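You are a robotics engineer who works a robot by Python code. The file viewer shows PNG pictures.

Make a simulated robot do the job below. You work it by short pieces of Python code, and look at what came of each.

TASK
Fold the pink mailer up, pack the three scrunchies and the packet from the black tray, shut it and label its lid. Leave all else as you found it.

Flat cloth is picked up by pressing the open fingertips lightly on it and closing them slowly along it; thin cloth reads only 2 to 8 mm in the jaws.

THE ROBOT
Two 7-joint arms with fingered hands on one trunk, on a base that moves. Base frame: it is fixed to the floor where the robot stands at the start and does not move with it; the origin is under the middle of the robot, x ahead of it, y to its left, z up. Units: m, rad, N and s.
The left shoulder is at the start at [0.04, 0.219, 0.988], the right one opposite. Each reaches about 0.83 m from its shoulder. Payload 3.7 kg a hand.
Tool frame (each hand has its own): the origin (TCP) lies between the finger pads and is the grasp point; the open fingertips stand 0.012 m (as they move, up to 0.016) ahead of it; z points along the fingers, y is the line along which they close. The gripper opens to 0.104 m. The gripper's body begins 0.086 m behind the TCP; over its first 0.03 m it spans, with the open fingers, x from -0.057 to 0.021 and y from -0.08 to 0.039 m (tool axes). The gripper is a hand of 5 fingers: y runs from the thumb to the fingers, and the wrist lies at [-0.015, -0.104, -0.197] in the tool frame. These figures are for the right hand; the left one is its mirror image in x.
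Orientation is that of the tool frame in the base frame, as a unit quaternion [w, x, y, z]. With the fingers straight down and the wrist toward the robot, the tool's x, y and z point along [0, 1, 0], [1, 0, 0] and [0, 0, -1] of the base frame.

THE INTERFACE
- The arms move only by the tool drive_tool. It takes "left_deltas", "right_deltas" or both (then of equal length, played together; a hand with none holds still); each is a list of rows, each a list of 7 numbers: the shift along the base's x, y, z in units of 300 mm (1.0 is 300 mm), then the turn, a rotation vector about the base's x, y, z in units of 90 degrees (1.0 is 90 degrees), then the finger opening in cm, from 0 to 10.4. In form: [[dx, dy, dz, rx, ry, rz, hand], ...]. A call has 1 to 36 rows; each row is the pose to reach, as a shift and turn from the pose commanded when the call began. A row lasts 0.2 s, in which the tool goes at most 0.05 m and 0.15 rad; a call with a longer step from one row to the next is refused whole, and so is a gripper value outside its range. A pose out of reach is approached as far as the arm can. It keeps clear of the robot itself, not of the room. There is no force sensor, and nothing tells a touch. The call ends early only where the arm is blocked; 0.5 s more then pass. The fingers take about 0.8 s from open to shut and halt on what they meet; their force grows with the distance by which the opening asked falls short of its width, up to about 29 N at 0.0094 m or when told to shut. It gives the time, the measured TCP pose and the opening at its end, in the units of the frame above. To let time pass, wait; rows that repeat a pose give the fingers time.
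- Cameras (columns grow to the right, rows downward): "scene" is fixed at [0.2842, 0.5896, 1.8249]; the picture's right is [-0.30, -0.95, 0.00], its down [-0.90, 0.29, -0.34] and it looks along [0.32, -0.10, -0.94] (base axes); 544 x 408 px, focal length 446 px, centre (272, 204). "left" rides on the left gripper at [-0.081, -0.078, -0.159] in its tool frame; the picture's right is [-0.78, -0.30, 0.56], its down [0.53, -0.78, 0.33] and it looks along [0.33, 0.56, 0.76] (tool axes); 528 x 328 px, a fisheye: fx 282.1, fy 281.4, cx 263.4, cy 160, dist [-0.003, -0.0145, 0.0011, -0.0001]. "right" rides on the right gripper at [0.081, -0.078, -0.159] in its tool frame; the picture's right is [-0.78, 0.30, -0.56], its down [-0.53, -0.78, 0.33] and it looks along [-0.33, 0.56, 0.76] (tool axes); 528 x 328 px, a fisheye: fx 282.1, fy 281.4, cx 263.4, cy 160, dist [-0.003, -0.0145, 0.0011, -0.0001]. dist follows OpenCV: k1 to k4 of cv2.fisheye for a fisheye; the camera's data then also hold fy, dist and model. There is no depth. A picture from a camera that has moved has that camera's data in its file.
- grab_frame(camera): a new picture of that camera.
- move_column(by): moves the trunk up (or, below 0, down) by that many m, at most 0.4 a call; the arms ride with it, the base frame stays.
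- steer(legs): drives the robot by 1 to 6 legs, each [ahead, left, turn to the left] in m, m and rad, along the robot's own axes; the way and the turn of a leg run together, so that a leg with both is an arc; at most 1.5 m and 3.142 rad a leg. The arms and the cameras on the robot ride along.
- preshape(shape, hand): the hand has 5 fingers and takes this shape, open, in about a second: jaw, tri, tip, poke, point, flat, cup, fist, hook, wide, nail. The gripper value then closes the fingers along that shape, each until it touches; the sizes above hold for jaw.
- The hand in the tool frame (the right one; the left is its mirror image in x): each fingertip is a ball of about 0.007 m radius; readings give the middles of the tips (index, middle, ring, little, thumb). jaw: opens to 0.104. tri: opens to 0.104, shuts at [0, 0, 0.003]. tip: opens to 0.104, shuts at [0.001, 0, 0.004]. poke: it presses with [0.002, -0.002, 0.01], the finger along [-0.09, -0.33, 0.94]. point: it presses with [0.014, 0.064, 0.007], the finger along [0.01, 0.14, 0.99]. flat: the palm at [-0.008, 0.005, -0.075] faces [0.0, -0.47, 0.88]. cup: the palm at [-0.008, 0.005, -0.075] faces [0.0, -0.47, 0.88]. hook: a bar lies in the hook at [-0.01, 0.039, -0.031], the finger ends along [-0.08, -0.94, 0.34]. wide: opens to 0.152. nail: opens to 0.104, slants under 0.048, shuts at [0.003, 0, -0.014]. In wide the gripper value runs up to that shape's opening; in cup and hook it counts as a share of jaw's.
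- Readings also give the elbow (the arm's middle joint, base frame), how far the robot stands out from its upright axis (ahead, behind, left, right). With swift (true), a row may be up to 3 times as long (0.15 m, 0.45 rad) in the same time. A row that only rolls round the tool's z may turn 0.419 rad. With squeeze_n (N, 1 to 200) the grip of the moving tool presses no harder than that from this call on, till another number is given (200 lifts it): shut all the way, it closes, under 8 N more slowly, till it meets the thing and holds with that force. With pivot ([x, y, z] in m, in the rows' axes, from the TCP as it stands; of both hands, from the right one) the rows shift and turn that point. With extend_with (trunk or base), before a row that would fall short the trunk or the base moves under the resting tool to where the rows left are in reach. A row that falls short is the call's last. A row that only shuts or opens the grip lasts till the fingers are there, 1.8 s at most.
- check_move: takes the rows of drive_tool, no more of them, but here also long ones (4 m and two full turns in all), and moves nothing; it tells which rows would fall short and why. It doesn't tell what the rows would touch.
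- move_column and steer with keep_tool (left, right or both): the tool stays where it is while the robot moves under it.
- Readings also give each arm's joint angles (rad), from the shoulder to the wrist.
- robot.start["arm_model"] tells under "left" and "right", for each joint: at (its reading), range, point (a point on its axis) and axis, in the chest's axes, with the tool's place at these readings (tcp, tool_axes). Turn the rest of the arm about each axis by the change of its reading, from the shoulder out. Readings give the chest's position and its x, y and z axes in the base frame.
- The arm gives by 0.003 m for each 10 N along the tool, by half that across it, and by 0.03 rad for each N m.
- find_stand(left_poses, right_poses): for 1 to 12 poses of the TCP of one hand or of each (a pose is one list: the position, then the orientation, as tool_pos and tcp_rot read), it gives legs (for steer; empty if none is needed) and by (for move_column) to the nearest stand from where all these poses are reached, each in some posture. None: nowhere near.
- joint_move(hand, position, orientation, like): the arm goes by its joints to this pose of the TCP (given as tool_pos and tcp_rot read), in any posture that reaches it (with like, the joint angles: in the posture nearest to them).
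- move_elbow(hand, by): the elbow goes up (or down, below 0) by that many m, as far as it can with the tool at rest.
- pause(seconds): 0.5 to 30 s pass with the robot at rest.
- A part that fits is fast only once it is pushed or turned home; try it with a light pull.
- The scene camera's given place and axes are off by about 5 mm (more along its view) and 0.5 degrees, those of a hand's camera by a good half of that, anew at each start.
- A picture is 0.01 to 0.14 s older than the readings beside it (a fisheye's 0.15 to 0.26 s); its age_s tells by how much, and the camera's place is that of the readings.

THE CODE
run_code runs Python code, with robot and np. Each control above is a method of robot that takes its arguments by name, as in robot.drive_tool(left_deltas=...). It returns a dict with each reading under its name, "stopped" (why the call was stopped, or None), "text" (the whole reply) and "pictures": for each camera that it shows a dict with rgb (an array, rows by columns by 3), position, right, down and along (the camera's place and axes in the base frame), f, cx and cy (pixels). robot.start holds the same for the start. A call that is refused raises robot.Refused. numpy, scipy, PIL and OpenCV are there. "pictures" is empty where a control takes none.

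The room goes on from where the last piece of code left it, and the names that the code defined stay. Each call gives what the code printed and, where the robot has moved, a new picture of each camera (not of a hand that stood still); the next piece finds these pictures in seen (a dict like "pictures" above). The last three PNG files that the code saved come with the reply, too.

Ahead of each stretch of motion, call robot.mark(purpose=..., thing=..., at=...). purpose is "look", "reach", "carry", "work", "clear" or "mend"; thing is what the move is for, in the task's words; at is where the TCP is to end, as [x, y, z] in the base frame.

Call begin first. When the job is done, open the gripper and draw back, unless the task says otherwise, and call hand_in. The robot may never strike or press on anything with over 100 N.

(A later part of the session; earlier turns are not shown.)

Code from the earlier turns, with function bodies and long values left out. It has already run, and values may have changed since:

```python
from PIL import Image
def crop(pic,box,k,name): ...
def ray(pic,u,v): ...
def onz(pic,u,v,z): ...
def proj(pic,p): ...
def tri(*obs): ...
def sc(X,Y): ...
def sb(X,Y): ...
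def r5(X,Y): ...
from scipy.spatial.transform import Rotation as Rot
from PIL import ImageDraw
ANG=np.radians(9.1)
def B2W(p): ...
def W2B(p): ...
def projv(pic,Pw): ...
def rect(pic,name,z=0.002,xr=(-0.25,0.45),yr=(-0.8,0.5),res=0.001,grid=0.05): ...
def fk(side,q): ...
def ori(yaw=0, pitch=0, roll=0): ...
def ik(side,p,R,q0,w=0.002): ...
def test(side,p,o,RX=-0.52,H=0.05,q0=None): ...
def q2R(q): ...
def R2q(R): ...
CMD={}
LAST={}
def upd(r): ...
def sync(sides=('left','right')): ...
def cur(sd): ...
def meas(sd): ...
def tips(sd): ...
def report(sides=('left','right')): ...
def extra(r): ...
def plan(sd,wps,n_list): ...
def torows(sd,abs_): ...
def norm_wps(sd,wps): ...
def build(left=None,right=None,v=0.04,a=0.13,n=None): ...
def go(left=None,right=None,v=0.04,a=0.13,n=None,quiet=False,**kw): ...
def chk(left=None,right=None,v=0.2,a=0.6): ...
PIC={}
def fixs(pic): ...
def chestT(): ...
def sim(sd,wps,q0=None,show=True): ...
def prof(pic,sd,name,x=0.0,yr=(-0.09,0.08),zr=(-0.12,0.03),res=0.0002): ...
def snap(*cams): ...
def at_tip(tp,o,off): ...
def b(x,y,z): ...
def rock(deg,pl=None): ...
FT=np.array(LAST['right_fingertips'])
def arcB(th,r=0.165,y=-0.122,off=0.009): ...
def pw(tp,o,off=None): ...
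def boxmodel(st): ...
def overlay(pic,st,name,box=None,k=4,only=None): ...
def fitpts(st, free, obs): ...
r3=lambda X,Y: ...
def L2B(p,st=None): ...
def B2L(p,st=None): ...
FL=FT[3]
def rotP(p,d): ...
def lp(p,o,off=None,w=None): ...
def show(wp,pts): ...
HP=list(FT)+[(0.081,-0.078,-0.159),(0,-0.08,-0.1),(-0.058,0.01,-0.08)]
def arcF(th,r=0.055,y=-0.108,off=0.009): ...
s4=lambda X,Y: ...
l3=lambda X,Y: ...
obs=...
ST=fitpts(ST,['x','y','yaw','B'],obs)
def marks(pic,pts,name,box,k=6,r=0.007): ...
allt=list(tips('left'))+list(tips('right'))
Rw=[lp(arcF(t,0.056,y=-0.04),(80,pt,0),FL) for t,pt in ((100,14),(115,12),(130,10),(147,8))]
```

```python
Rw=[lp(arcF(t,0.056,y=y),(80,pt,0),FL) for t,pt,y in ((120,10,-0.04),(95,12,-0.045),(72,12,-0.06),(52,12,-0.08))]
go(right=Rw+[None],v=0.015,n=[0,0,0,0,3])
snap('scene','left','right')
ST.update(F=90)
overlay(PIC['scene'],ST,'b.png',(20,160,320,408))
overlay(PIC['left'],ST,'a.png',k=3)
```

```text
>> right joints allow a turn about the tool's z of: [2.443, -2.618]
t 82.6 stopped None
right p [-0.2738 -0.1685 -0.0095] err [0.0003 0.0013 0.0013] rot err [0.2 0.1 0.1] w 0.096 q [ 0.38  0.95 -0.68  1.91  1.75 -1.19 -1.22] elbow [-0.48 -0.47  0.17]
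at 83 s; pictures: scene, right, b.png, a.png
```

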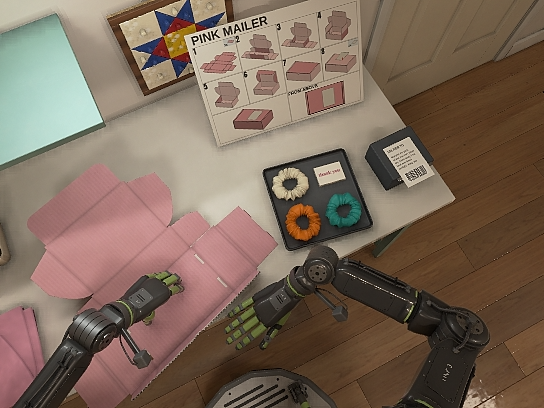

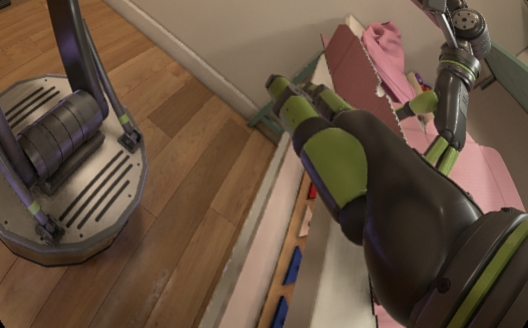

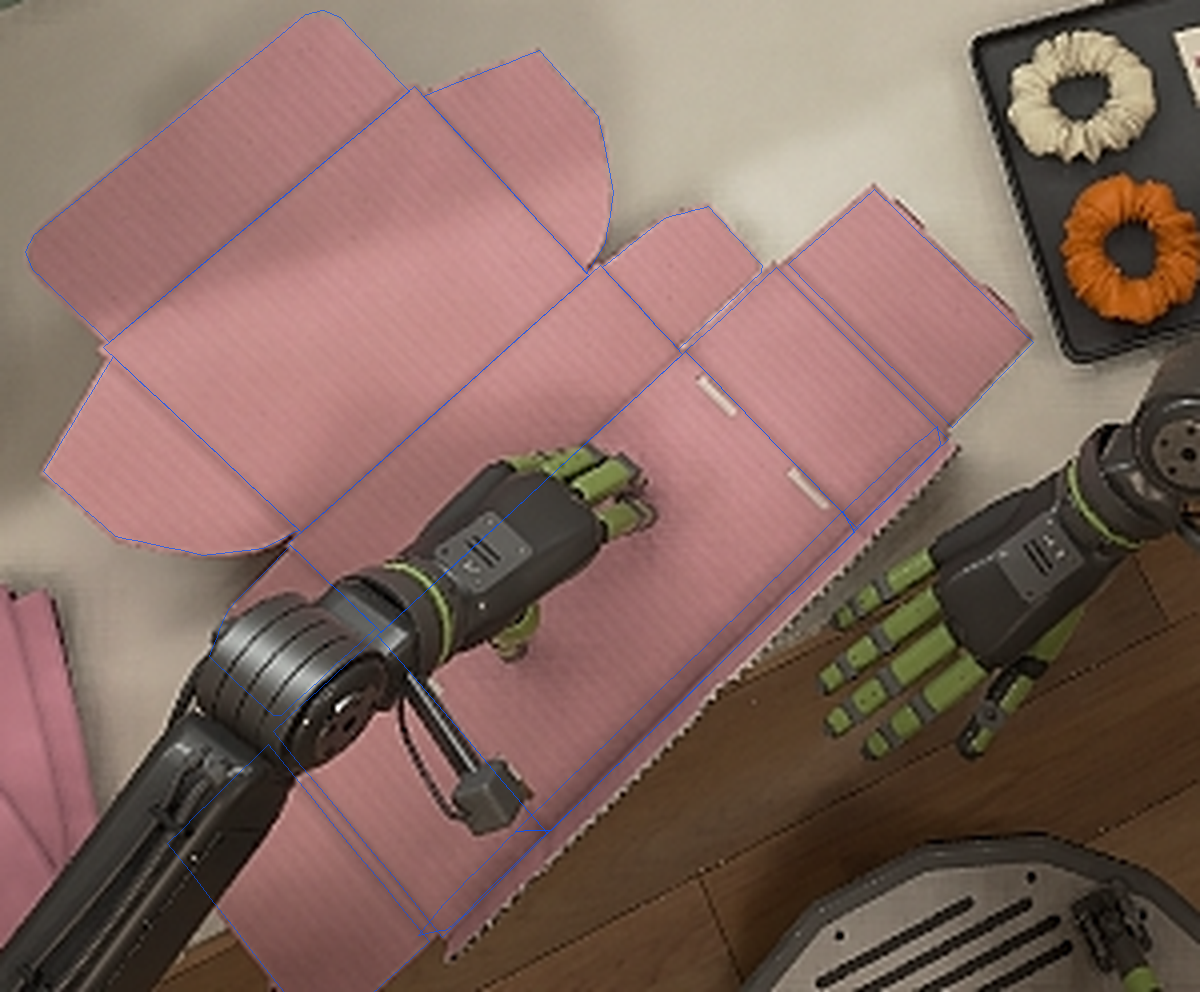

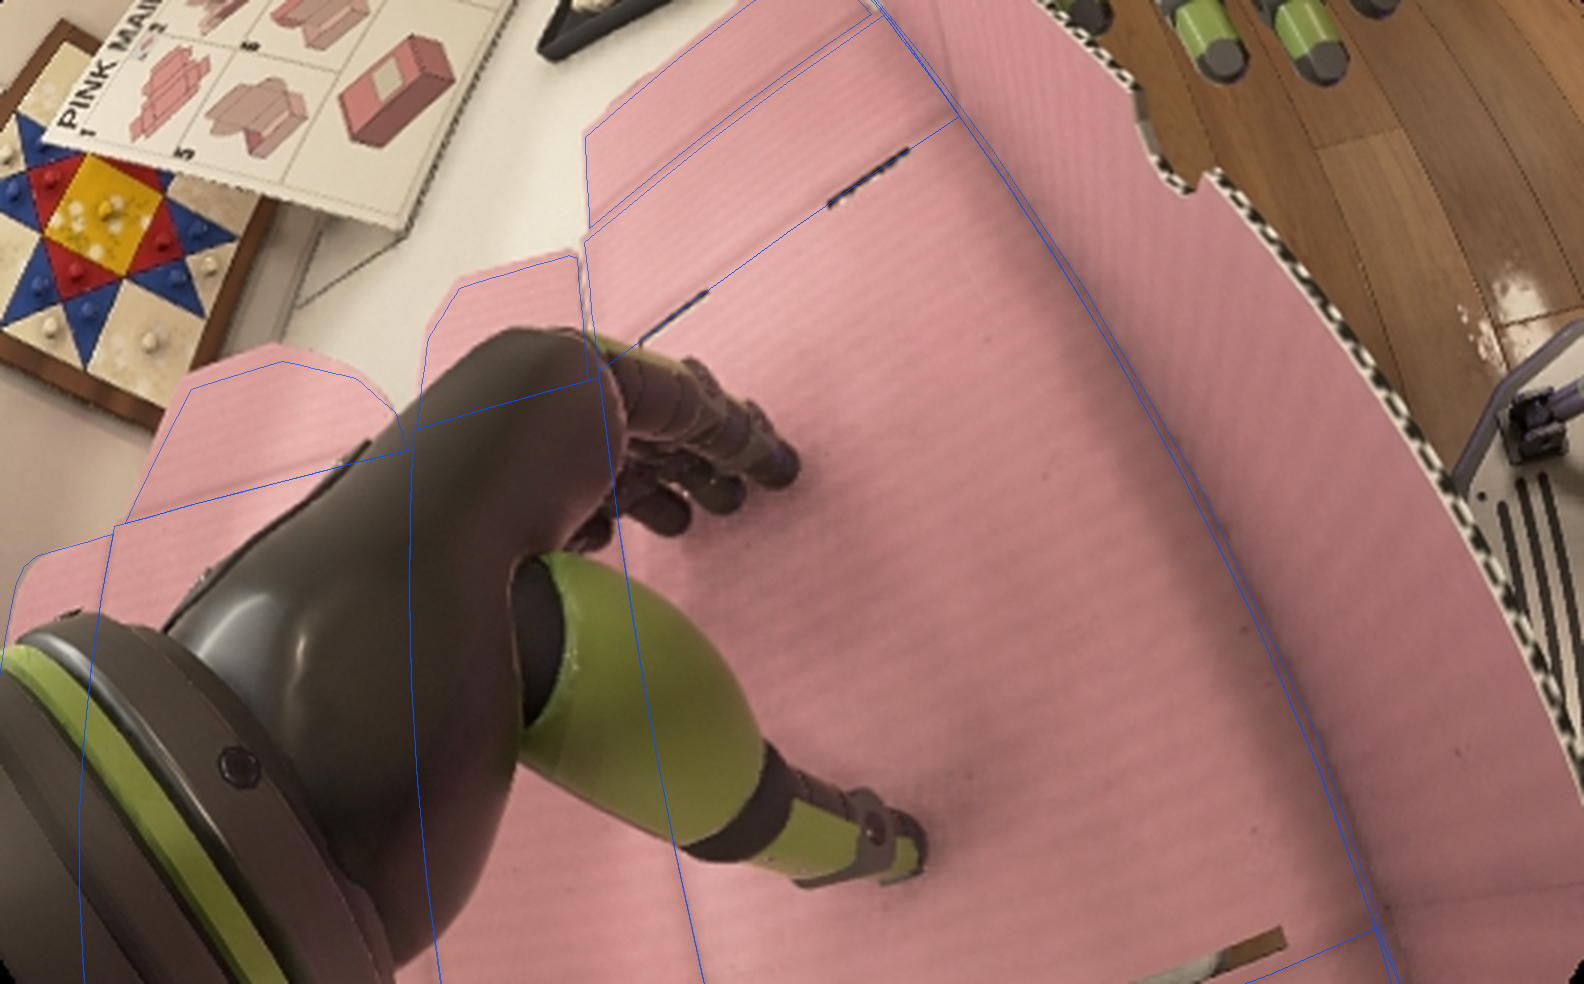

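```python
l3=lambda X,Y:(PIC['left'],X/3,Y/3)
s4=lambda X,Y:(PIC['scene'],20+X/4,160+Y/4)
ST['F']=70
ST=fitpts(ST,['F'],[s4(447,962)+('eFL',3),s4(960,447)+('eFR',3)])
def earframe(nm,side,wall,eps):
    sg=-1 if nm=='F' else 1;sy=1 if side=='L' else -1;a=np.radians(wall);e=np.radians(eps)
    r=np.array([sg*np.cos(a),0,np.sin(a)]);n=np.array([-sg*np.sin(a),0,np.cos(a)]);Y_=np.array([0,sy,0.])
    return np.array([sg*.0765,sy*.117,0.001]),r,Y_*np.cos(e)+n*np.sin(e),-Y_*np.sin(e)+n*np.cos(e)
def earpt(nm,side,wall,eps,u=0.035,s_=0.05,off=0.009):
    h,r,d,m=earframe(nm,side,wall,eps);return h+r*u+d*s_-m*off
MCP=np.array([(0.008,0.033,-0.08),(-0.010,0.036,-0.08),(-0.028,0.03,-0.08),(-0.045,0.02,-0.083),(0.02,-0.03,-0.095)])
def flatpts():
    return np.vstack([np.linspace(FT[i],MCP[i],9) for i in range(5)])
def handL(wp,pts):
    R=ori(*wp[1]) if np.ndim(wp[1])==1 else wp[1]
    return B2L(wp[0]+np.array(pts)@R.T)
def forced(P_,nm,side,wall,rad=0.008):
    h,r,d0,m0=earframe(nm,side,wall,0);q=P_-h;u=q@r;a=q@d0;c=q@m0;rho=np.hypot(a,c)
    ang=np.degrees(np.arctan2(c,a));ang=np.where(ang<-150,ang+360,ang)+np.degrees(np.arcsin(np.clip(rad/np.maximum(rho,1e-6),0,1)))
    ok=(u>0)&(u<0.07)&(rho<0.072)
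    if not ok.any(): return None
    i=np.argmax(np.where(ok,ang,-999));return round(ang[i]),i//9,round(rho[i],3),round(u[i],3)
oE=(75,10,0)
Rw=[lp(earpt('F','R',70,-8,s_=0.052),oE,FT[3]),lp(earpt('F','R',70,25,s_=0.05),oE,FT[2]),lp(earpt('F','R',70,55,s_=0.05),oE,FT[1]),lp(earpt('F','R',70,85,s_=0.052),oE,FT[1]),lp(earpt('F','R',70,112,s_=0.046),oE,FT[0]),lp(earpt('F','R',70,138,s_=0.048),oE,FT[0])]
pr=cur('right')[0],(98.3,12,0)
for w_ in Rw:
    for t in (0.33,0.66,1):
        wp=(pr[0]+(w_[0]-pr[0])*t,w_[1]);print(forced(handL(wp,flatpts()),'F','R',70),end=' ')
    print();show(w_,FT);pr=w_
sim('right',Rw)
```

```text
{'F': 70.8886} res [-1.1  0.1  0.1  1. ]
(-30, np.int64(3), np.float64(0.041), np.float64(0.07)) (-16, np.int64(3), np.float64(0.063), np.float64(0.066)) (-9, np.int64(3), np.float64(0.053), np.float64(0.035)) 
[[-0.161, -0.127, 0.021], [-0.137, -0.124, 0.018], [-0.119, -0.137, 0.021], [-0.104, -0.167, 0.028], [-0.199, -0.162, 0.036]]
(7, np.int64(3), np.float64(0.06), np.float64(0.036)) (18, np.int64(3), np.float64(0.071), np.float64(0.036)) (24, np.int64(2), np.float64(0.051), np.float64(0.035)) 
[[-0.119, -0.157, 0.039], [-0.095, -0.153, 0.036], [-0.076, -0.166, 0.038], [-0.061, -0.196, 0.046], [-0.157, -0.191, 0.053]]
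(37, np.int64(2), np.float64(0.056), np.float64(0.034)) (47, np.int64(2), np.float64(0.063), np.float64(0.033)) (54, np.int64(1), np.float64(0.051), np.float64(0.035)) 
[[-0.079, -0.156, 0.049], [-0.055, -0.153, 0.046], [-0.036, -0.166, 0.049], [-0.021, -0.196, 0.056], [-0.117, -0.191, 0.064]]
(64, np.int64(1), np.float64(0.05), np.float64(0.035)) (74, np.int64(1), np.float64(0.05), np.float64(0.035)) (84, np.int64(1), np.float64(0.053), np.float64(0.035)) 
[[-0.064, -0.134, 0.054], [-0.041, -0.13, 0.051], [-0.022, -0.143, 0.054], [-0.007, -0.174, 0.062], [-0.103, -0.168, 0.069]]
(93, np.int64(1), np.float64(0.057), np.float64(0.031)) (102, np.int64(0), np.float64(0.04), np.float64(0.039)) (111, np.int64(0), np.float64(0.047), np.float64(0.035)) 
[[-0.045, -0.108, 0.05], [-0.021, -0.105, 0.047], [-0.003, -0.118, 0.049], [0.012, -0.148, 0.057], [-0.083, -0.142, 0.064]]
(120, np.int64(0), np.float64(0.046), np.float64(0.035)) (128, np.int64(0), np.float64(0.047), np.float64(0.035)) (137, np.int64(0), np.float64(0.049), np.float64(0.035)) 
[[-0.052, -0.087, 0.047], [-0.028, -0.084, 0.044], [-0.009, -0.097, 0.047], [0.006, -0.127, 0.054], [-0.09, -0.122, 0.062]]
right [-0.239 -0.246 -0.02 ] [ 0.37  1.02 -0.6   1.72  1.84 -1.24 -1.36] e 0.0 elb [-0.49 -0.49  0.19] wr [-0.22 -0.38  0.16]
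right [-0.19  -0.26  -0.002] [ 0.54  0.94 -0.62  1.53  1.84 -1.37 -1.39] e 0.0 elb [-0.45 -0.47  0.18] wr [-0.17 -0.4   0.17]
right [-0.152 -0.247  0.008] [ 0.67  0.83 -0.66  1.4   1.8  -1.43 -1.38] e 0.0 elb [-0.41 -0.45  0.18] wr [-0.13 -0.38  0.18]
right [-0.145 -0.221  0.014] [ 0.7   0.79 -0.68  1.42  1.76 -1.42 -1.32] e 0.0 elb [-0.4  -0.44  0.18] wr [-0.12 -0.36  0.19]
right [-0.135 -0.191  0.009] [ 0.73  0.72 -0.72  1.4   1.72 -1.39 -1.28] e 0.0 elb [-0.39 -0.42  0.17] wr [-0.11 -0.33  0.18]
right [-0.148 -0.173  0.006] [ 0.7   0.72 -0.73  1.48  1.7  -1.35 -1.22] e 0.0 elb [-0.4  -0.42  0.17] wr [-0.13 -0.31  0.18]
at 83 s; pictures: none, as the robot has not moved
```

```python
Rw[-1]=lp(earpt('F','R',70,136,s_=0.046),(84,10,0),FT[0])
Rw[-2]=lp(earpt('F','R',70,114,s_=0.046),(79,10,0),FT[0])
robot.mark(purpose='work',thing='pink mailer front right ear',at=list(map(float,B2W(Rw[-1][0]))))
go(right=Rw[:-1],v=0.025)
snap('scene','left','right')
ST.update(eFR=114)
overlay(PIC['left'],ST,'a.png',(150,0,528,230),k=4)
print(np.array(LAST['right_fingertips'])-FT)
```

```text
>> right joints allow a turn about the tool's z of: [3.84, -1.92]
t 85.9 stopped None
right p [-0.1302 -0.1857  0.0095] err [-0.0006  0.0024  0.0008] rot err [ 0.3  0.3 -0.2] w 0.096 q [ 0.76  0.67 -0.71  1.33  1.72 -1.46 -1.34] elbow [-0.38 -0.41  0.17]
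[[-0.0009 -0.0013  0.0007]
 [ 0.0001  0.0008 -0.0005]
 [-0.0008 -0.0014 -0.0005]
 [-0.001   0.0004 -0.0002]
 [ 0.002  -0.0011  0.0005]]
at 86 s; pictures: scene, right, a.png
```

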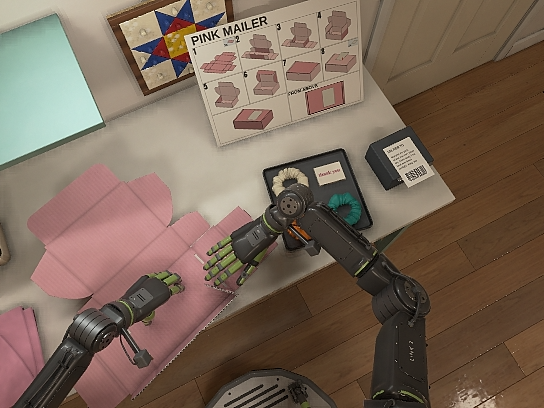

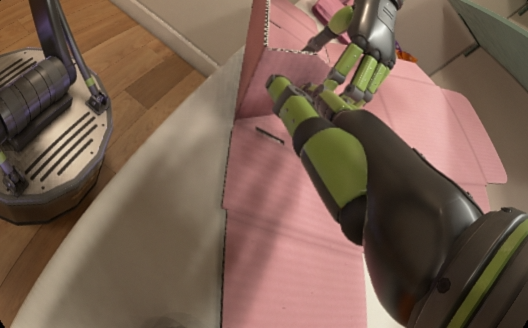

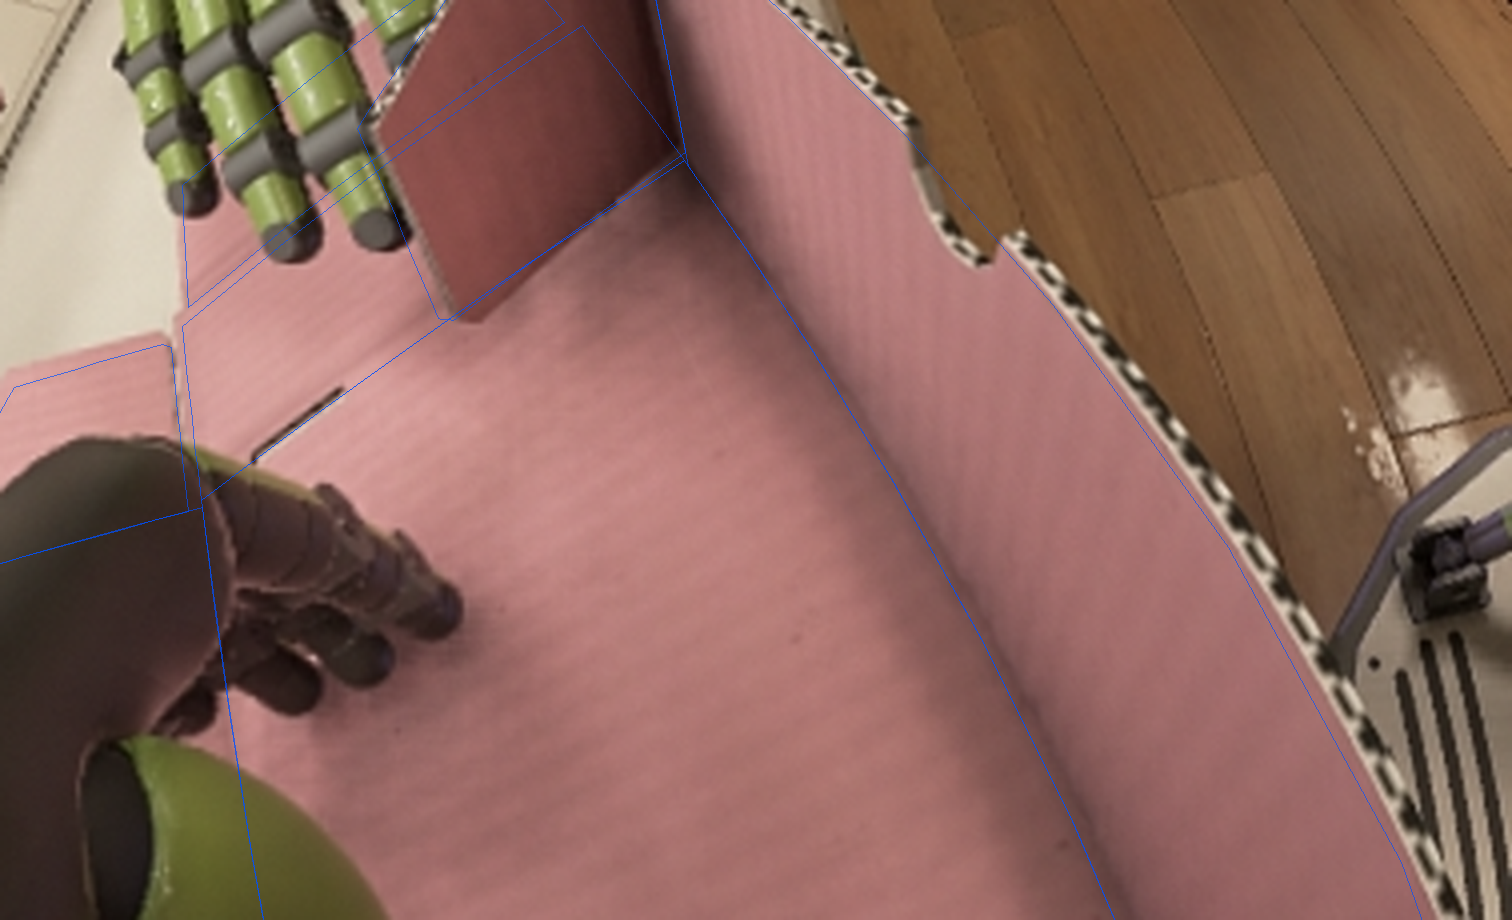

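```python
go(right=[Rw[-1],None],v=0.012,n=[0,2])
print(np.array(LAST['right_fingertips'])-FT)
snap('left');ST.update(eFR=136);overlay(PIC['left'],ST,'a.png',(150,0,528,230),k=4)
oB=(62,5,-10)
Rw=[lp((-0.035,-0.15,0.06),(80,10,0),FT[0]),lp((0.03,-0.215,0.06),(70,8,-5),FT[0]),lp((0.105,-0.215,0.03),oB,FT[0]),lp((0.120,-0.20,0.014),oB,FT[0]),lp((0.120,-0.168,0.013),oB,FT[0]),
    lp(earpt('B','R',38,30,u=0.042),oB,FT[0]),lp(earpt('B','R',36,60,u=0.038),(66,7,-6),FT[0]),lp(earpt('B','R',32,90,u=0.03),(70,10,0),FT[0]),lp(earpt('B','R',27,115,u=0.03),(70,10,0),FT[0]),lp(earpt('B','R',22,136,u=0.03),(70,10,0),FT[0])]
pr=cur('right')
for w_,Bw in zip(Rw,(30,30,30,30,30,38,36,32,27,22)):
    P_=handL(w_,flatpts());h,r,d0,m0=earframe('B','R',Bw,0)
    inside=(np.abs(P_[:,1])<0.125)&(P_[:,0]>0.07)
    print(forced(P_,'B','R',Bw),'wall clearance',((P_-h)@m0)[inside].min() if inside.any() else None,'min z',P_[:,2].min().round(3));show(w_,HP)
sim('right',Rw)
```

```text
>> right joints allow a turn about the tool's z of: [3.84, -1.92]
t 87.2 stopped None
right p [-0.1335 -0.1729  0.0069] err [ 0.0001 -0.0004  0.0007] rot err [ 0.3  0.1 -0.2] w 0.0 q [ 0.78  0.63 -0.74  1.3   1.71 -1.51 -1.39] elbow [-0.37 -0.4   0.17]
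[[ 0.0001  0.0004 -0.0005]
 [ 0.0001  0.0008 -0.0005]
 [-0.0008 -0.0014 -0.0005]
 [ 0.      0.0014 -0.001 ]
 [ 0.002  -0.0011  0.0005]]
None wall clearance None min z 0.057
[[-0.035, -0.15, 0.06], [-0.011, -0.145, 0.057], [0.008, -0.156, 0.06], [0.026, -0.185, 0.067], [-0.07, -0.187, 0.075], [-0.137, -0.33, 0.162], [-0.056, -0.336, 0.104], [0.017, -0.256, 0.1]]
None wall clearance None min z 0.059
[[0.03, -0.215, 0.06], [0.054, -0.214, 0.059], [0.072, -0.228, 0.063], [0.083, -0.259, 0.074], [-0.012, -0.245, 0.074], [-0.109, -0.368, 0.163], [-0.027, -0.392, 0.111], [0.06, -0.325, 0.109]]
None wall clearance None min z 0.03
[[0.105, -0.215, 0.03], [0.129, -0.218, 0.03], [0.144, -0.234, 0.037], [0.15, -0.265, 0.051], [0.058, -0.237, 0.043], [-0.061, -0.337, 0.135], [0.02, -0.377, 0.091], [0.115, -0.324, 0.089]]
None wall clearance None min z 0.014
[[0.12, -0.2, 0.014], [0.144, -0.203, 0.014], [0.159, -0.219, 0.021], [0.165, -0.25, 0.035], [0.073, -0.222, 0.027], [-0.046, -0.322, 0.119], [0.035, -0.362, 0.075], [0.13, -0.309, 0.073]]
(10, np.int64(0), np.float64(0.066), np.float64(0.042)) wall clearance None min z 0.013
[[0.12, -0.168, 0.013], [0.144, -0.171, 0.013], [0.159, -0.187, 0.02], [0.165, -0.218, 0.034], [0.073, -0.19, 0.026], [-0.046, -0.29, 0.118], [0.035, -0.33, 0.074], [0.13, -0.277, 0.072]]
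(34, np.int64(0), np.float64(0.07), np.float64(0.042)) wall clearance None min z 0.04
[[0.099, -0.165, 0.04], [0.123, -0.167, 0.04], [0.138, -0.184, 0.048], [0.144, -0.215, 0.061], [0.052, -0.187, 0.054], [-0.067, -0.287, 0.145], [0.014, -0.327, 0.101], [0.109, -0.274, 0.1]]
(59, np.int64(0), np.float64(0.051), np.float64(0.038)) wall clearance None min z 0.053
[[0.084, -0.15, 0.055], [0.109, -0.151, 0.053], [0.125, -0.166, 0.059], [0.134, -0.197, 0.07], [0.04, -0.176, 0.069], [-0.066, -0.29, 0.159], [0.015, -0.321, 0.109], [0.106, -0.261, 0.106]]
(90, np.int64(1), np.float64(0.035), np.float64(0.049)) wall clearance 0.03455059163538769 min z 0.056
[[0.075, -0.126, 0.059], [0.1, -0.125, 0.056], [0.117, -0.139, 0.059], [0.129, -0.171, 0.067], [0.034, -0.157, 0.074], [-0.057, -0.286, 0.162], [0.022, -0.306, 0.103], [0.108, -0.239, 0.099]]
(124, np.int64(1), np.float64(0.038), np.float64(0.05)) wall clearance 0.02993644170524993 min z 0.055
[[0.081, -0.104, 0.058], [0.105, -0.103, 0.055], [0.123, -0.117, 0.058], [0.135, -0.149, 0.066], [0.04, -0.135, 0.073], [-0.051, -0.264, 0.161], [0.028, -0.284, 0.102], [0.114, -0.217, 0.098]]
(147, np.int64(1), np.float64(0.043), np.float64(0.051)) wall clearance 0.0253219176154353 min z 0.047
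[[0.089, -0.087, 0.05], [0.113, -0.086, 0.047], [0.131, -0.101, 0.05], [0.143, -0.132, 0.058], [0.048, -0.118, 0.065], [-0.043, -0.247, 0.153], [0.036, -0.267, 0.094], [0.122, -0.2, 0.09]]
right [-0.104 -0.226  0.019] [ 0.85  0.65 -0.71  1.14  1.73 -1.56 -1.47] e 0.0 elb [-0.36 -0.41  0.19] wr [-0.07 -0.36  0.2 ]
right [-0.035 -0.271  0.024] [ 0.98  0.6  -0.7   0.85  1.67 -1.48 -1.58] e 0.0 elb [-0.33 -0.39  0.21] wr [-0.04 -0.4   0.2 ]
right [ 0.025 -0.251 -0.   ] [ 1.06  0.46 -0.74  0.63  1.57 -1.28 -1.6 ] e 0.0 elb [-0.3  -0.35  0.22] wr [-0.01 -0.37  0.19]
right [ 0.035 -0.232 -0.016] [ 1.09  0.37 -0.75  0.49  1.56 -1.25 -1.66] e 0.0 elb [-0.29 -0.33  0.22] wr [-0.   -0.35  0.17]
right [ 0.025 -0.202 -0.017] [ 1.02  0.4  -0.77  0.7   1.54 -1.2  -1.52] e 0.0 elb [-0.3  -0.34  0.2 ] wr [-0.01 -0.32  0.17]
right [ 0.004 -0.205  0.01 ] [ 0.97  0.51 -0.76  0.96  1.53 -1.22 -1.36] e 0.0 elb [-0.32 -0.37  0.2 ] wr [-0.03 -0.32  0.2 ]
right [-0.01  -0.194  0.02 ] [ 0.99  0.49 -0.76  0.91  1.59 -1.33 -1.39] e 0.0 elb [-0.32 -0.36  0.2 ] wr [-0.03 -0.32  0.2 ]
right [-0.023 -0.171  0.018] [ 1.03  0.41 -0.76  0.78  1.64 -1.43 -1.44] e 0.0 elb [-0.3  -0.34  0.21] wr [-0.01 -0.31  0.19]
right [-0.025 -0.149  0.018] [ 1.02  0.39 -0.77  0.82  1.63 -1.4  -1.39] e 0.0 elb [-0.3  -0.33  0.2 ] wr [-0.01 -0.29  0.19]
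right [-0.022 -0.13   0.01 ] [ 1.02  0.35 -0.78  0.79  1.61 -1.38 -1.39] e 0.0 elb [-0.3  -0.32  0.2 ] wr [-0.01 -0.27  0.19]
at 87 s; pictures: scene, right, a.png
```

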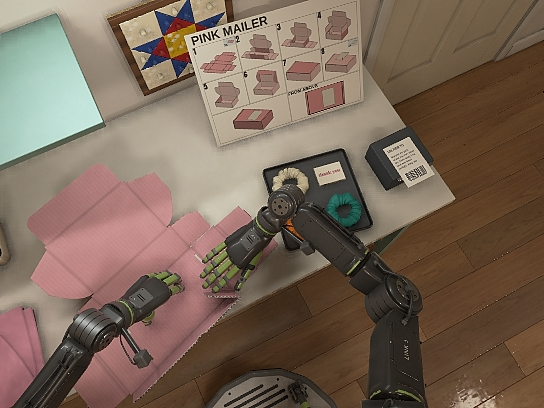

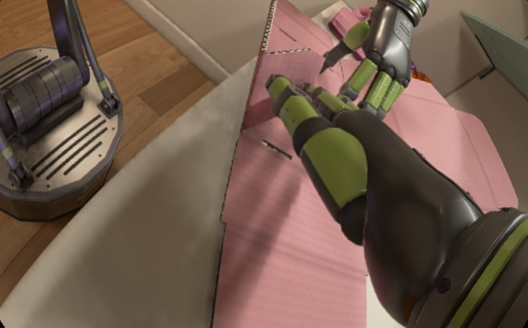

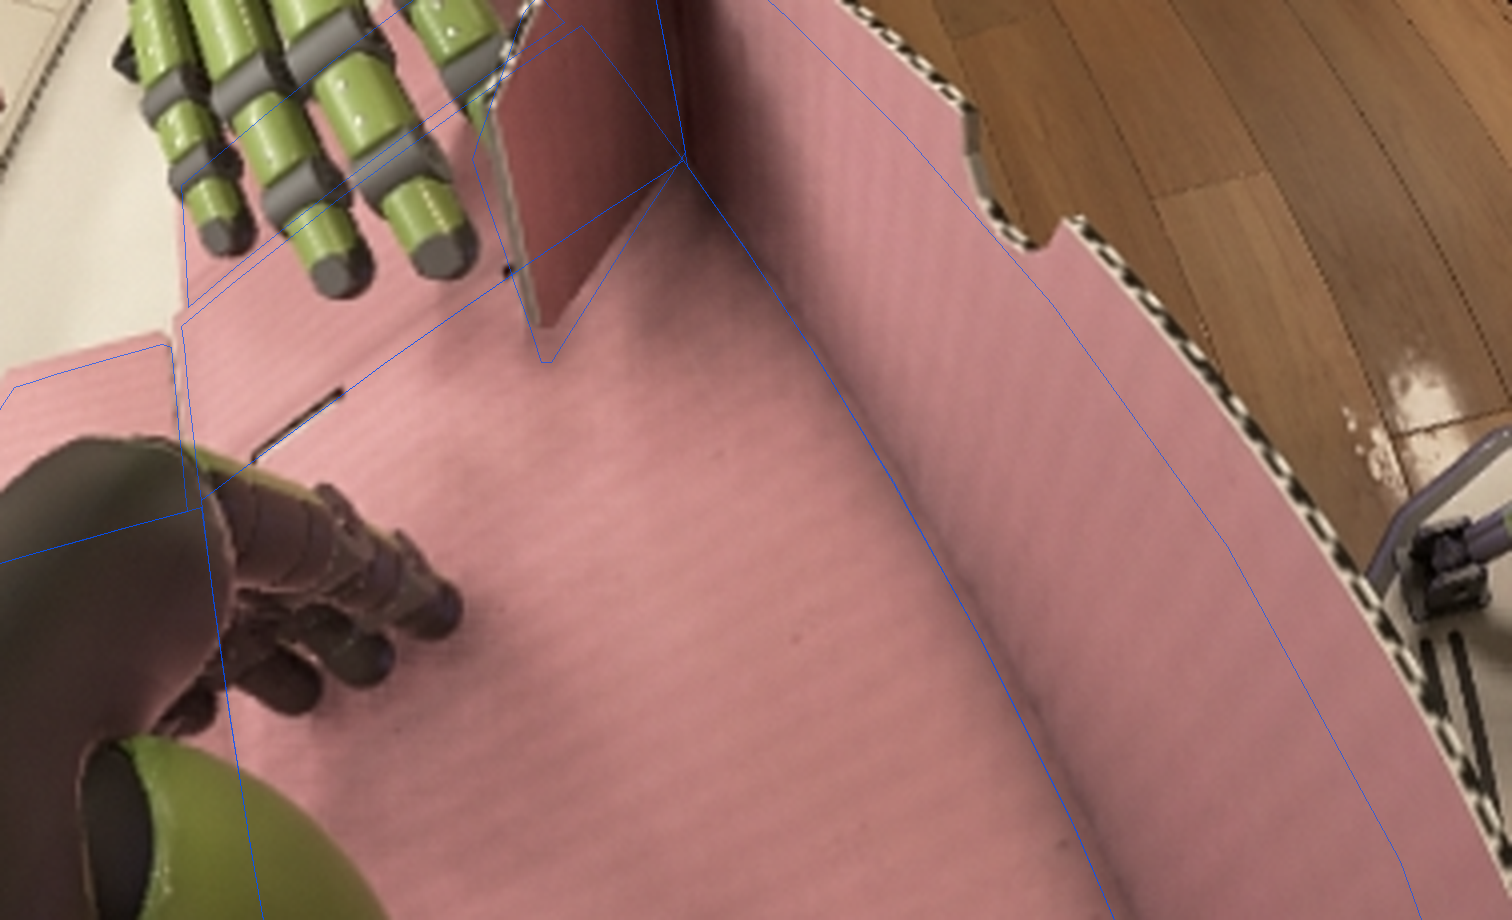

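```python
Rw[-3:]=[lp(earpt('B','R',32,90,u=0.047,s_=0.04),(70,10,0),FT[1]),lp(earpt('B','R',27,115,u=0.047,s_=0.043),(70,10,0),FT[1]),lp(earpt('B','R',22,136,u=0.047,s_=0.045),(70,10,0),FT[1])]
for w_,Bw in zip(Rw[-3:],(32,27,22)):
    print(forced(handL(w_,flatpts()),'B','R',Bw));show(w_,FT)
go(right=[lp(earpt('F','R',70,142,s_=0.046),(84,10,0),FT[0])],v=0.012,quiet=True)
robot.mark(purpose='work',thing='pink mailer back right ear',at=list(map(float,B2W(Rw[-1][0]))))
go(right=Rw[:5],v=[0.03,0.04,0.04,0.02,0.016])
snap('scene','left','right')
ST.update(eFR=65,F=70)
overlay(PIC['left'],ST,'a.png',(50,0,528,230),k=3)
overlay(PIC['right'],ST,'b.png',(0,0,400,260),k=3)
```

```text
(89, np.int64(1), np.float64(0.041), np.float64(0.047))
[[0.071, -0.127, 0.063], [0.095, -0.126, 0.06], [0.113, -0.14, 0.063], [0.125, -0.172, 0.07], [0.03, -0.158, 0.078]]
(114, np.int64(1), np.float64(0.044), np.float64(0.047))
[[0.075, -0.108, 0.064], [0.099, -0.107, 0.06], [0.116, -0.121, 0.063], [0.129, -0.153, 0.071], [0.034, -0.139, 0.078]]
(135, np.int64(1), np.float64(0.046), np.float64(0.047))
[[0.082, -0.092, 0.057], [0.106, -0.091, 0.054], [0.123, -0.105, 0.056], [0.136, -0.137, 0.064], [0.041, -0.123, 0.071]]
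>> right joints allow a turn about the tool's z of: [3.84, -1.92]
>> right joints allow a turn about the tool's z of: [3.316, -0.175]
t 91.1 stopped None
right p [ 0.0266 -0.2018 -0.0169] err [ 0.0018 -0.0002  0.0003] rot err [ 0.1 -0.1 -0.2] w 0.0 q [ 1.02  0.4  -0.74  0.69  1.52 -1.22 -1.52] elbow [-0.3  -0.33  0.2 ]
at 91 s; pictures: scene, right, a.png, b.png
```

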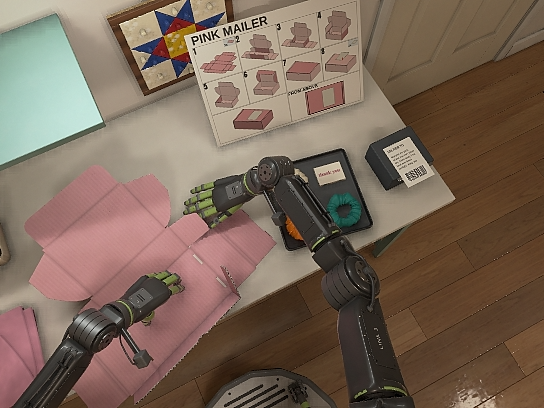

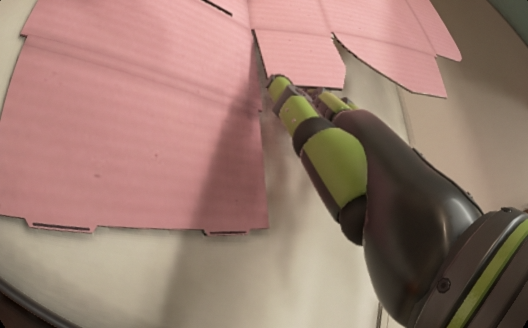

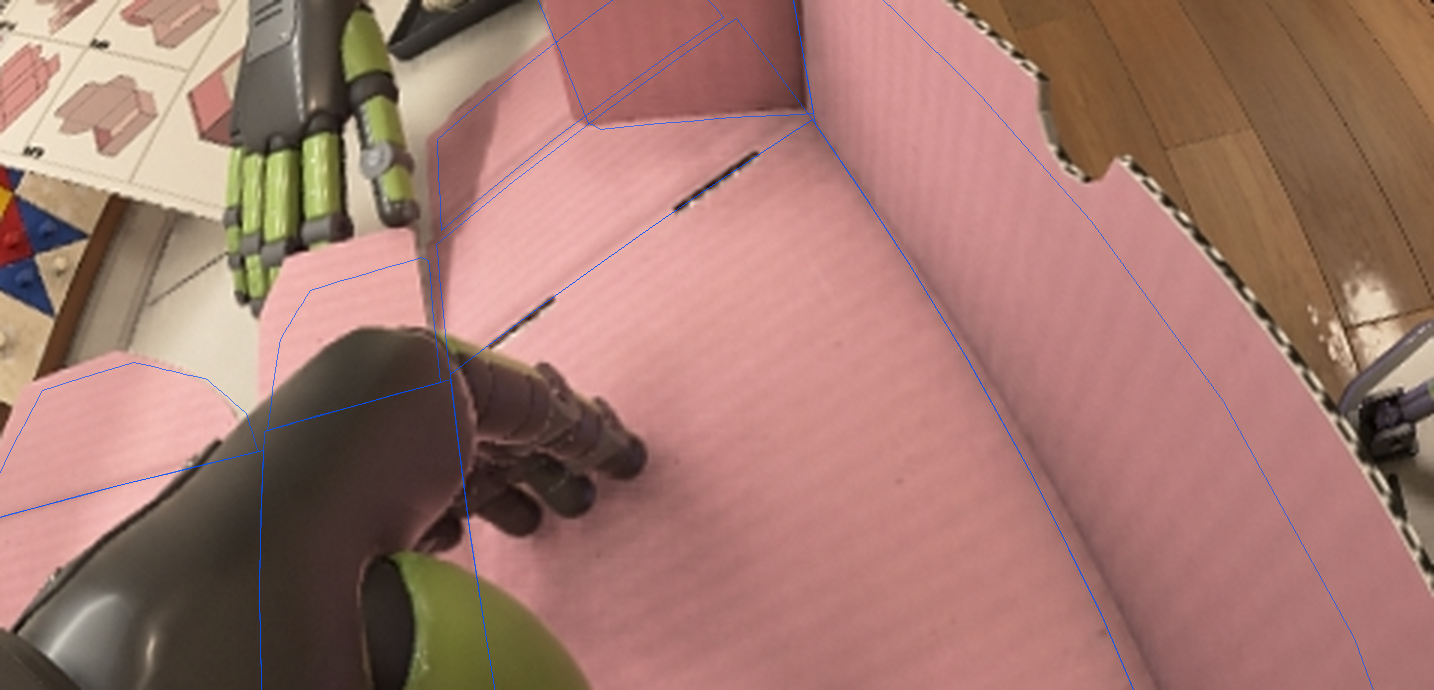

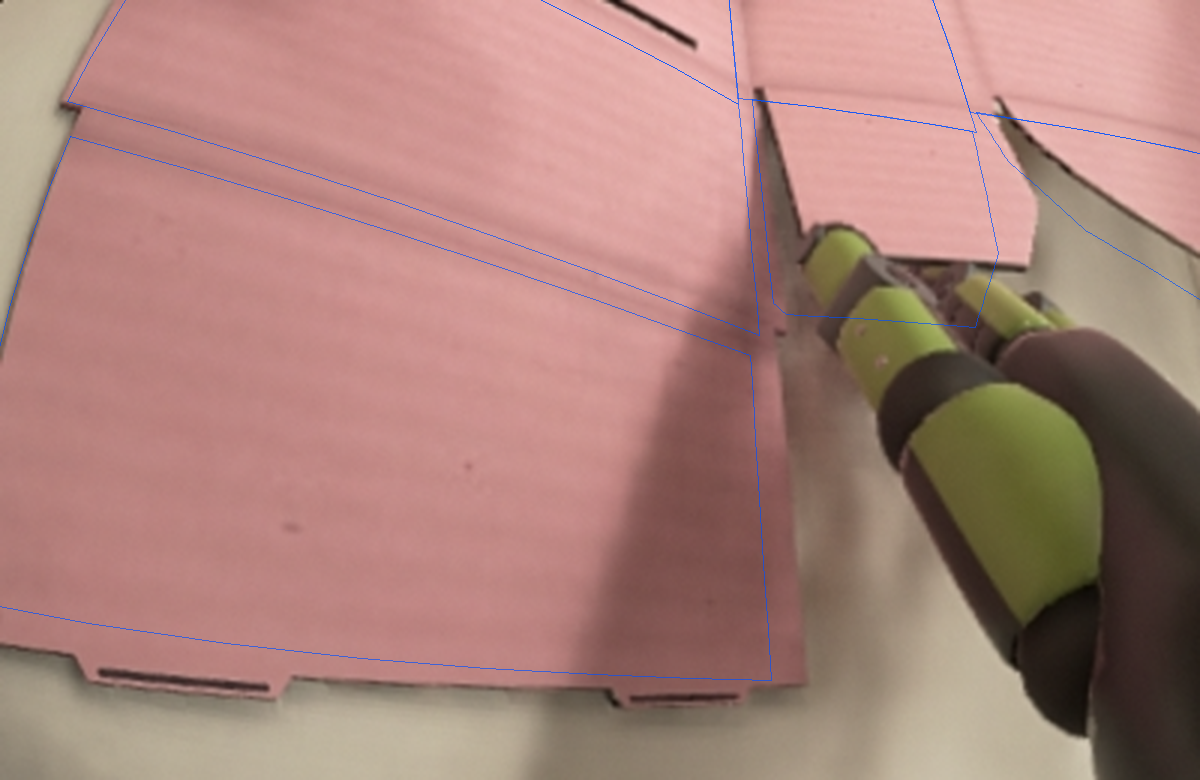

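```python
go(right=Rw[5:]+[None],v=0.016,n=[0]*5+[2])
snap('scene','left','right')
ST.update(eBR=135,B=24,F=66)
overlay(PIC['scene'],ST,'a.png',(20,160,320,408))
overlay(PIC['right'],ST,'b.png',(100,0,400,260),k=4)
print(np.array(LAST['right_fingertips'])-FT)
```

```text
>> right joints allow a turn about the tool's z of: [3.665, -0.349]
t 94.2 stopped None
right p [-0.0264 -0.1364  0.017 ] err [0.001  0.0006 0.0011] rot err [ 0.2 -0.2  0.1] w 0.0961 q [ 1.01  0.38 -0.77  0.84  1.62 -1.39 -1.38] elbow [-0.3  -0.33  0.2 ]
[[ 0.0005 -0.0004 -0.0007]
 [ 0.0012  0.0015  0.    ]
 [-0.0007 -0.0017 -0.0003]
 [ 0.      0.0014 -0.001 ]
 [-0.0002 -0.0002 -0.0007]]
at 94 s; pictures: scene, right, a.png, b.png
```

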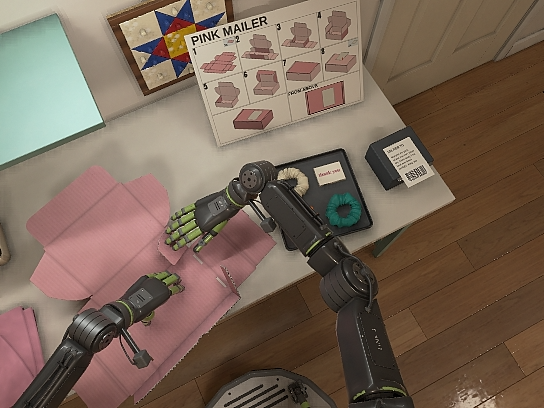

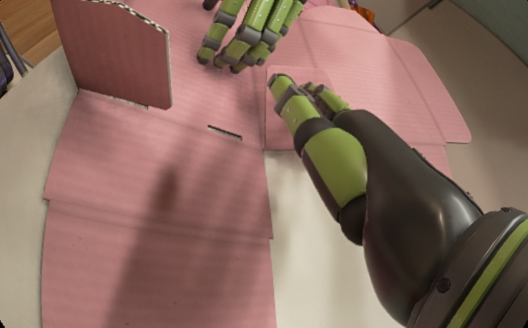

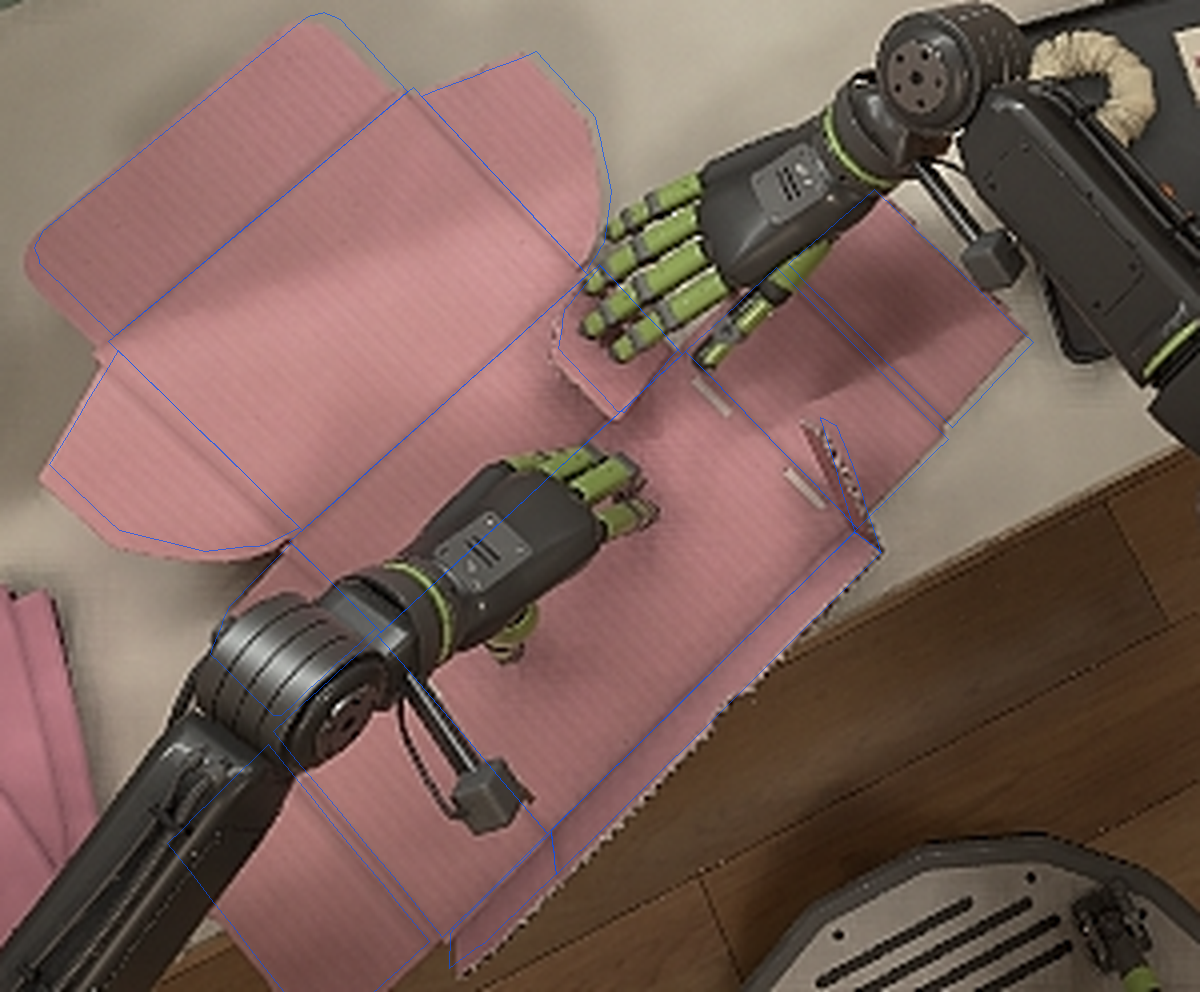

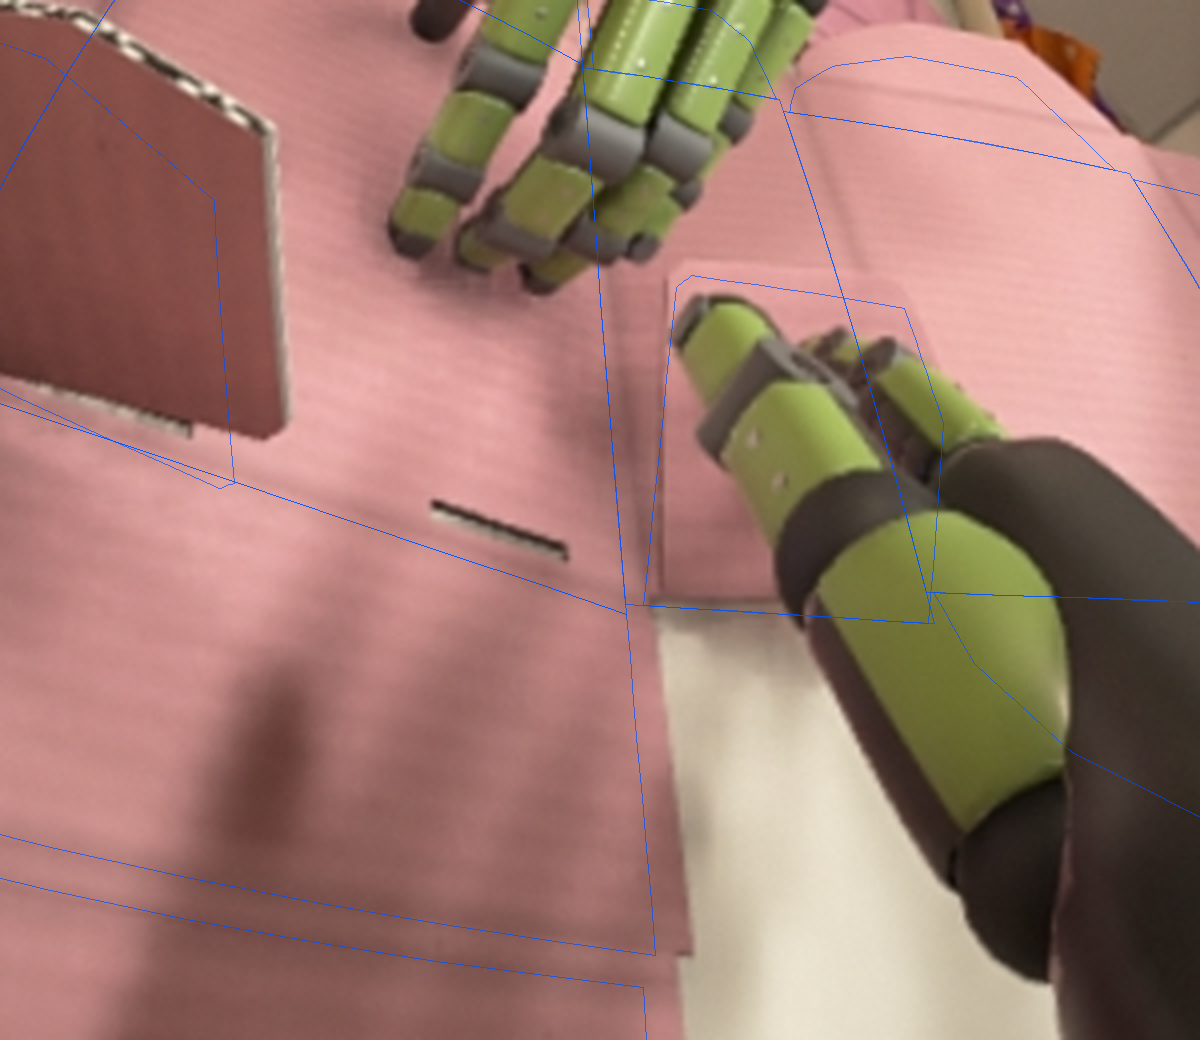

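```python
ST.update(x=-0.1425,y=0.018,yaw=18.5,B=31,eBR=70,eFR=72,F=66)
robot.mark(purpose='reach',thing='pink mailer back right ear',at=list(map(float,B2W(L2B([0.08,-0.117,0.06])))))
Rw=[lp((0.075,-0.125,0.085),(70,8,0),FT[1]),lp((0.07,-0.15,0.12),(72,5,0),FT[1]),lp((0.075,-0.135,0.135),(78,0,0))]
Lw=[lp((0.016,0.015,0.019),(-85,0,0),None,9.0),lp((0.004,0.045,0.02),(-85,0,0),None,9.0)]
sim('right',Rw)
go(left=Lw,right=Rw,v=0.03)
r=robot.preshape(shape='jaw',hand='right');upd(r);CMD['right'][2]=10.4
def drive_to(x,y,hd,**kw):
    rx,ry,h=LAST['robot x, y, heading'];tgt=B2W([x,y,0])[:2]-[rx,ry];th=ANG+np.radians(hd)-h
    al=Rot.from_euler('z',-h-th/2).as_matrix()[:2,:2]@tgt/np.sinc(th/2/np.pi)
    r=robot.steer(legs=[[float(al[0]),float(al[1]),float(th)]],**kw);upd(r);extra(r);sync()
    print(r['stopped'],W2B([*LAST['robot x, y, heading'][:2],0])[:2],np.degrees(LAST['robot x, y, heading'][2]-ANG))
drive_to(-0.572,-0.122,18.3,keep_tool='both')
report();print(B2L(tips('left')));print(B2L(tips('right')))
snap('scene','left','right')
overlay(PIC['scene'],ST,'a.png',(20,160,320,408))
overlay(PIC['right'],ST,'b.png',k=3)
```

```text
right [-0.045 -0.178  0.051] [ 1.    0.52 -0.75  1.04  1.64 -1.46 -1.27] e 0.0 elb [-0.32 -0.37  0.21] wr [-0.03 -0.31  0.23]
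right [-0.038 -0.205  0.091] [ 1.1   0.54 -0.76  1.    1.63 -1.57 -1.28] e 0.0 elb [-0.31 -0.38  0.23] wr [-0.02 -0.33  0.28]
right [-0.029 -0.086  0.135] [ 1.26  0.28 -0.87  0.93  1.54 -1.59 -1.14] e 0.0 elb [-0.27 -0.3   0.27] wr [-0.   -0.19  0.33]
>> left joints allow a turn about the tool's z of: [1.92, -1.745]
>> right joints allow a turn about the tool's z of: [3.491, -0.349]
t 97.3 stopped None
left p [-0.1513  0.0602  0.0196] err [ 0.0017 -0.0018 -0.0004] rot err [-0.3 -0.  -0.3] w 0.0898 q [ 1.06  0.71 -1.32  1.81  1.26 -0.92 -0.15] elbow [-0.34  0.41  0.23]
right p [-0.0301 -0.0855  0.1376] err [-0.0016  0.0007  0.0026] rot err [ 0.3  0.1 -0.2] w 0.0961 q [ 1.26  0.29 -0.86  0.94  1.55 -1.6  -1.13] elbow [-0.27 -0.3   0.27]
None [-0.5761 -0.1169] 17.771720591635606
t 101.6 stopped None
left p [-0.1516  0.0581  0.0202] err [0. 0. 0.] rot err [0. 0. 0.] w 0.0898 q [ 1.09  0.59 -1.31  1.64  1.52 -1.01 -0.58] elbow [-0.42  0.33  0.23]
right p [-0.032  -0.0892  0.1376] err [0. 0. 0.] rot err [0. 0. 0.] w 0.1012 q [ 1.09  0.61 -0.81  1.47  1.52 -1.47 -0.69] elbow [-0.19 -0.4   0.23]
[[ 0.003  -0.0118  0.0154]
 [ 0.0196 -0.0107  0.0162]
 [ 0.0352 -0.0097  0.0196]
 [ 0.0503 -0.0067  0.0352]
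 [-0.0001  0.0938  0.017 ]]
[[ 0.0767 -0.0774  0.1359]
 [ 0.0942 -0.0813  0.1342]
 [ 0.1097 -0.0848  0.1371]
 [ 0.1238 -0.0924  0.1552]
 [ 0.0585 -0.1952  0.1368]]
at 102 s; pictures: scene, right, left, a.png, b.png
```

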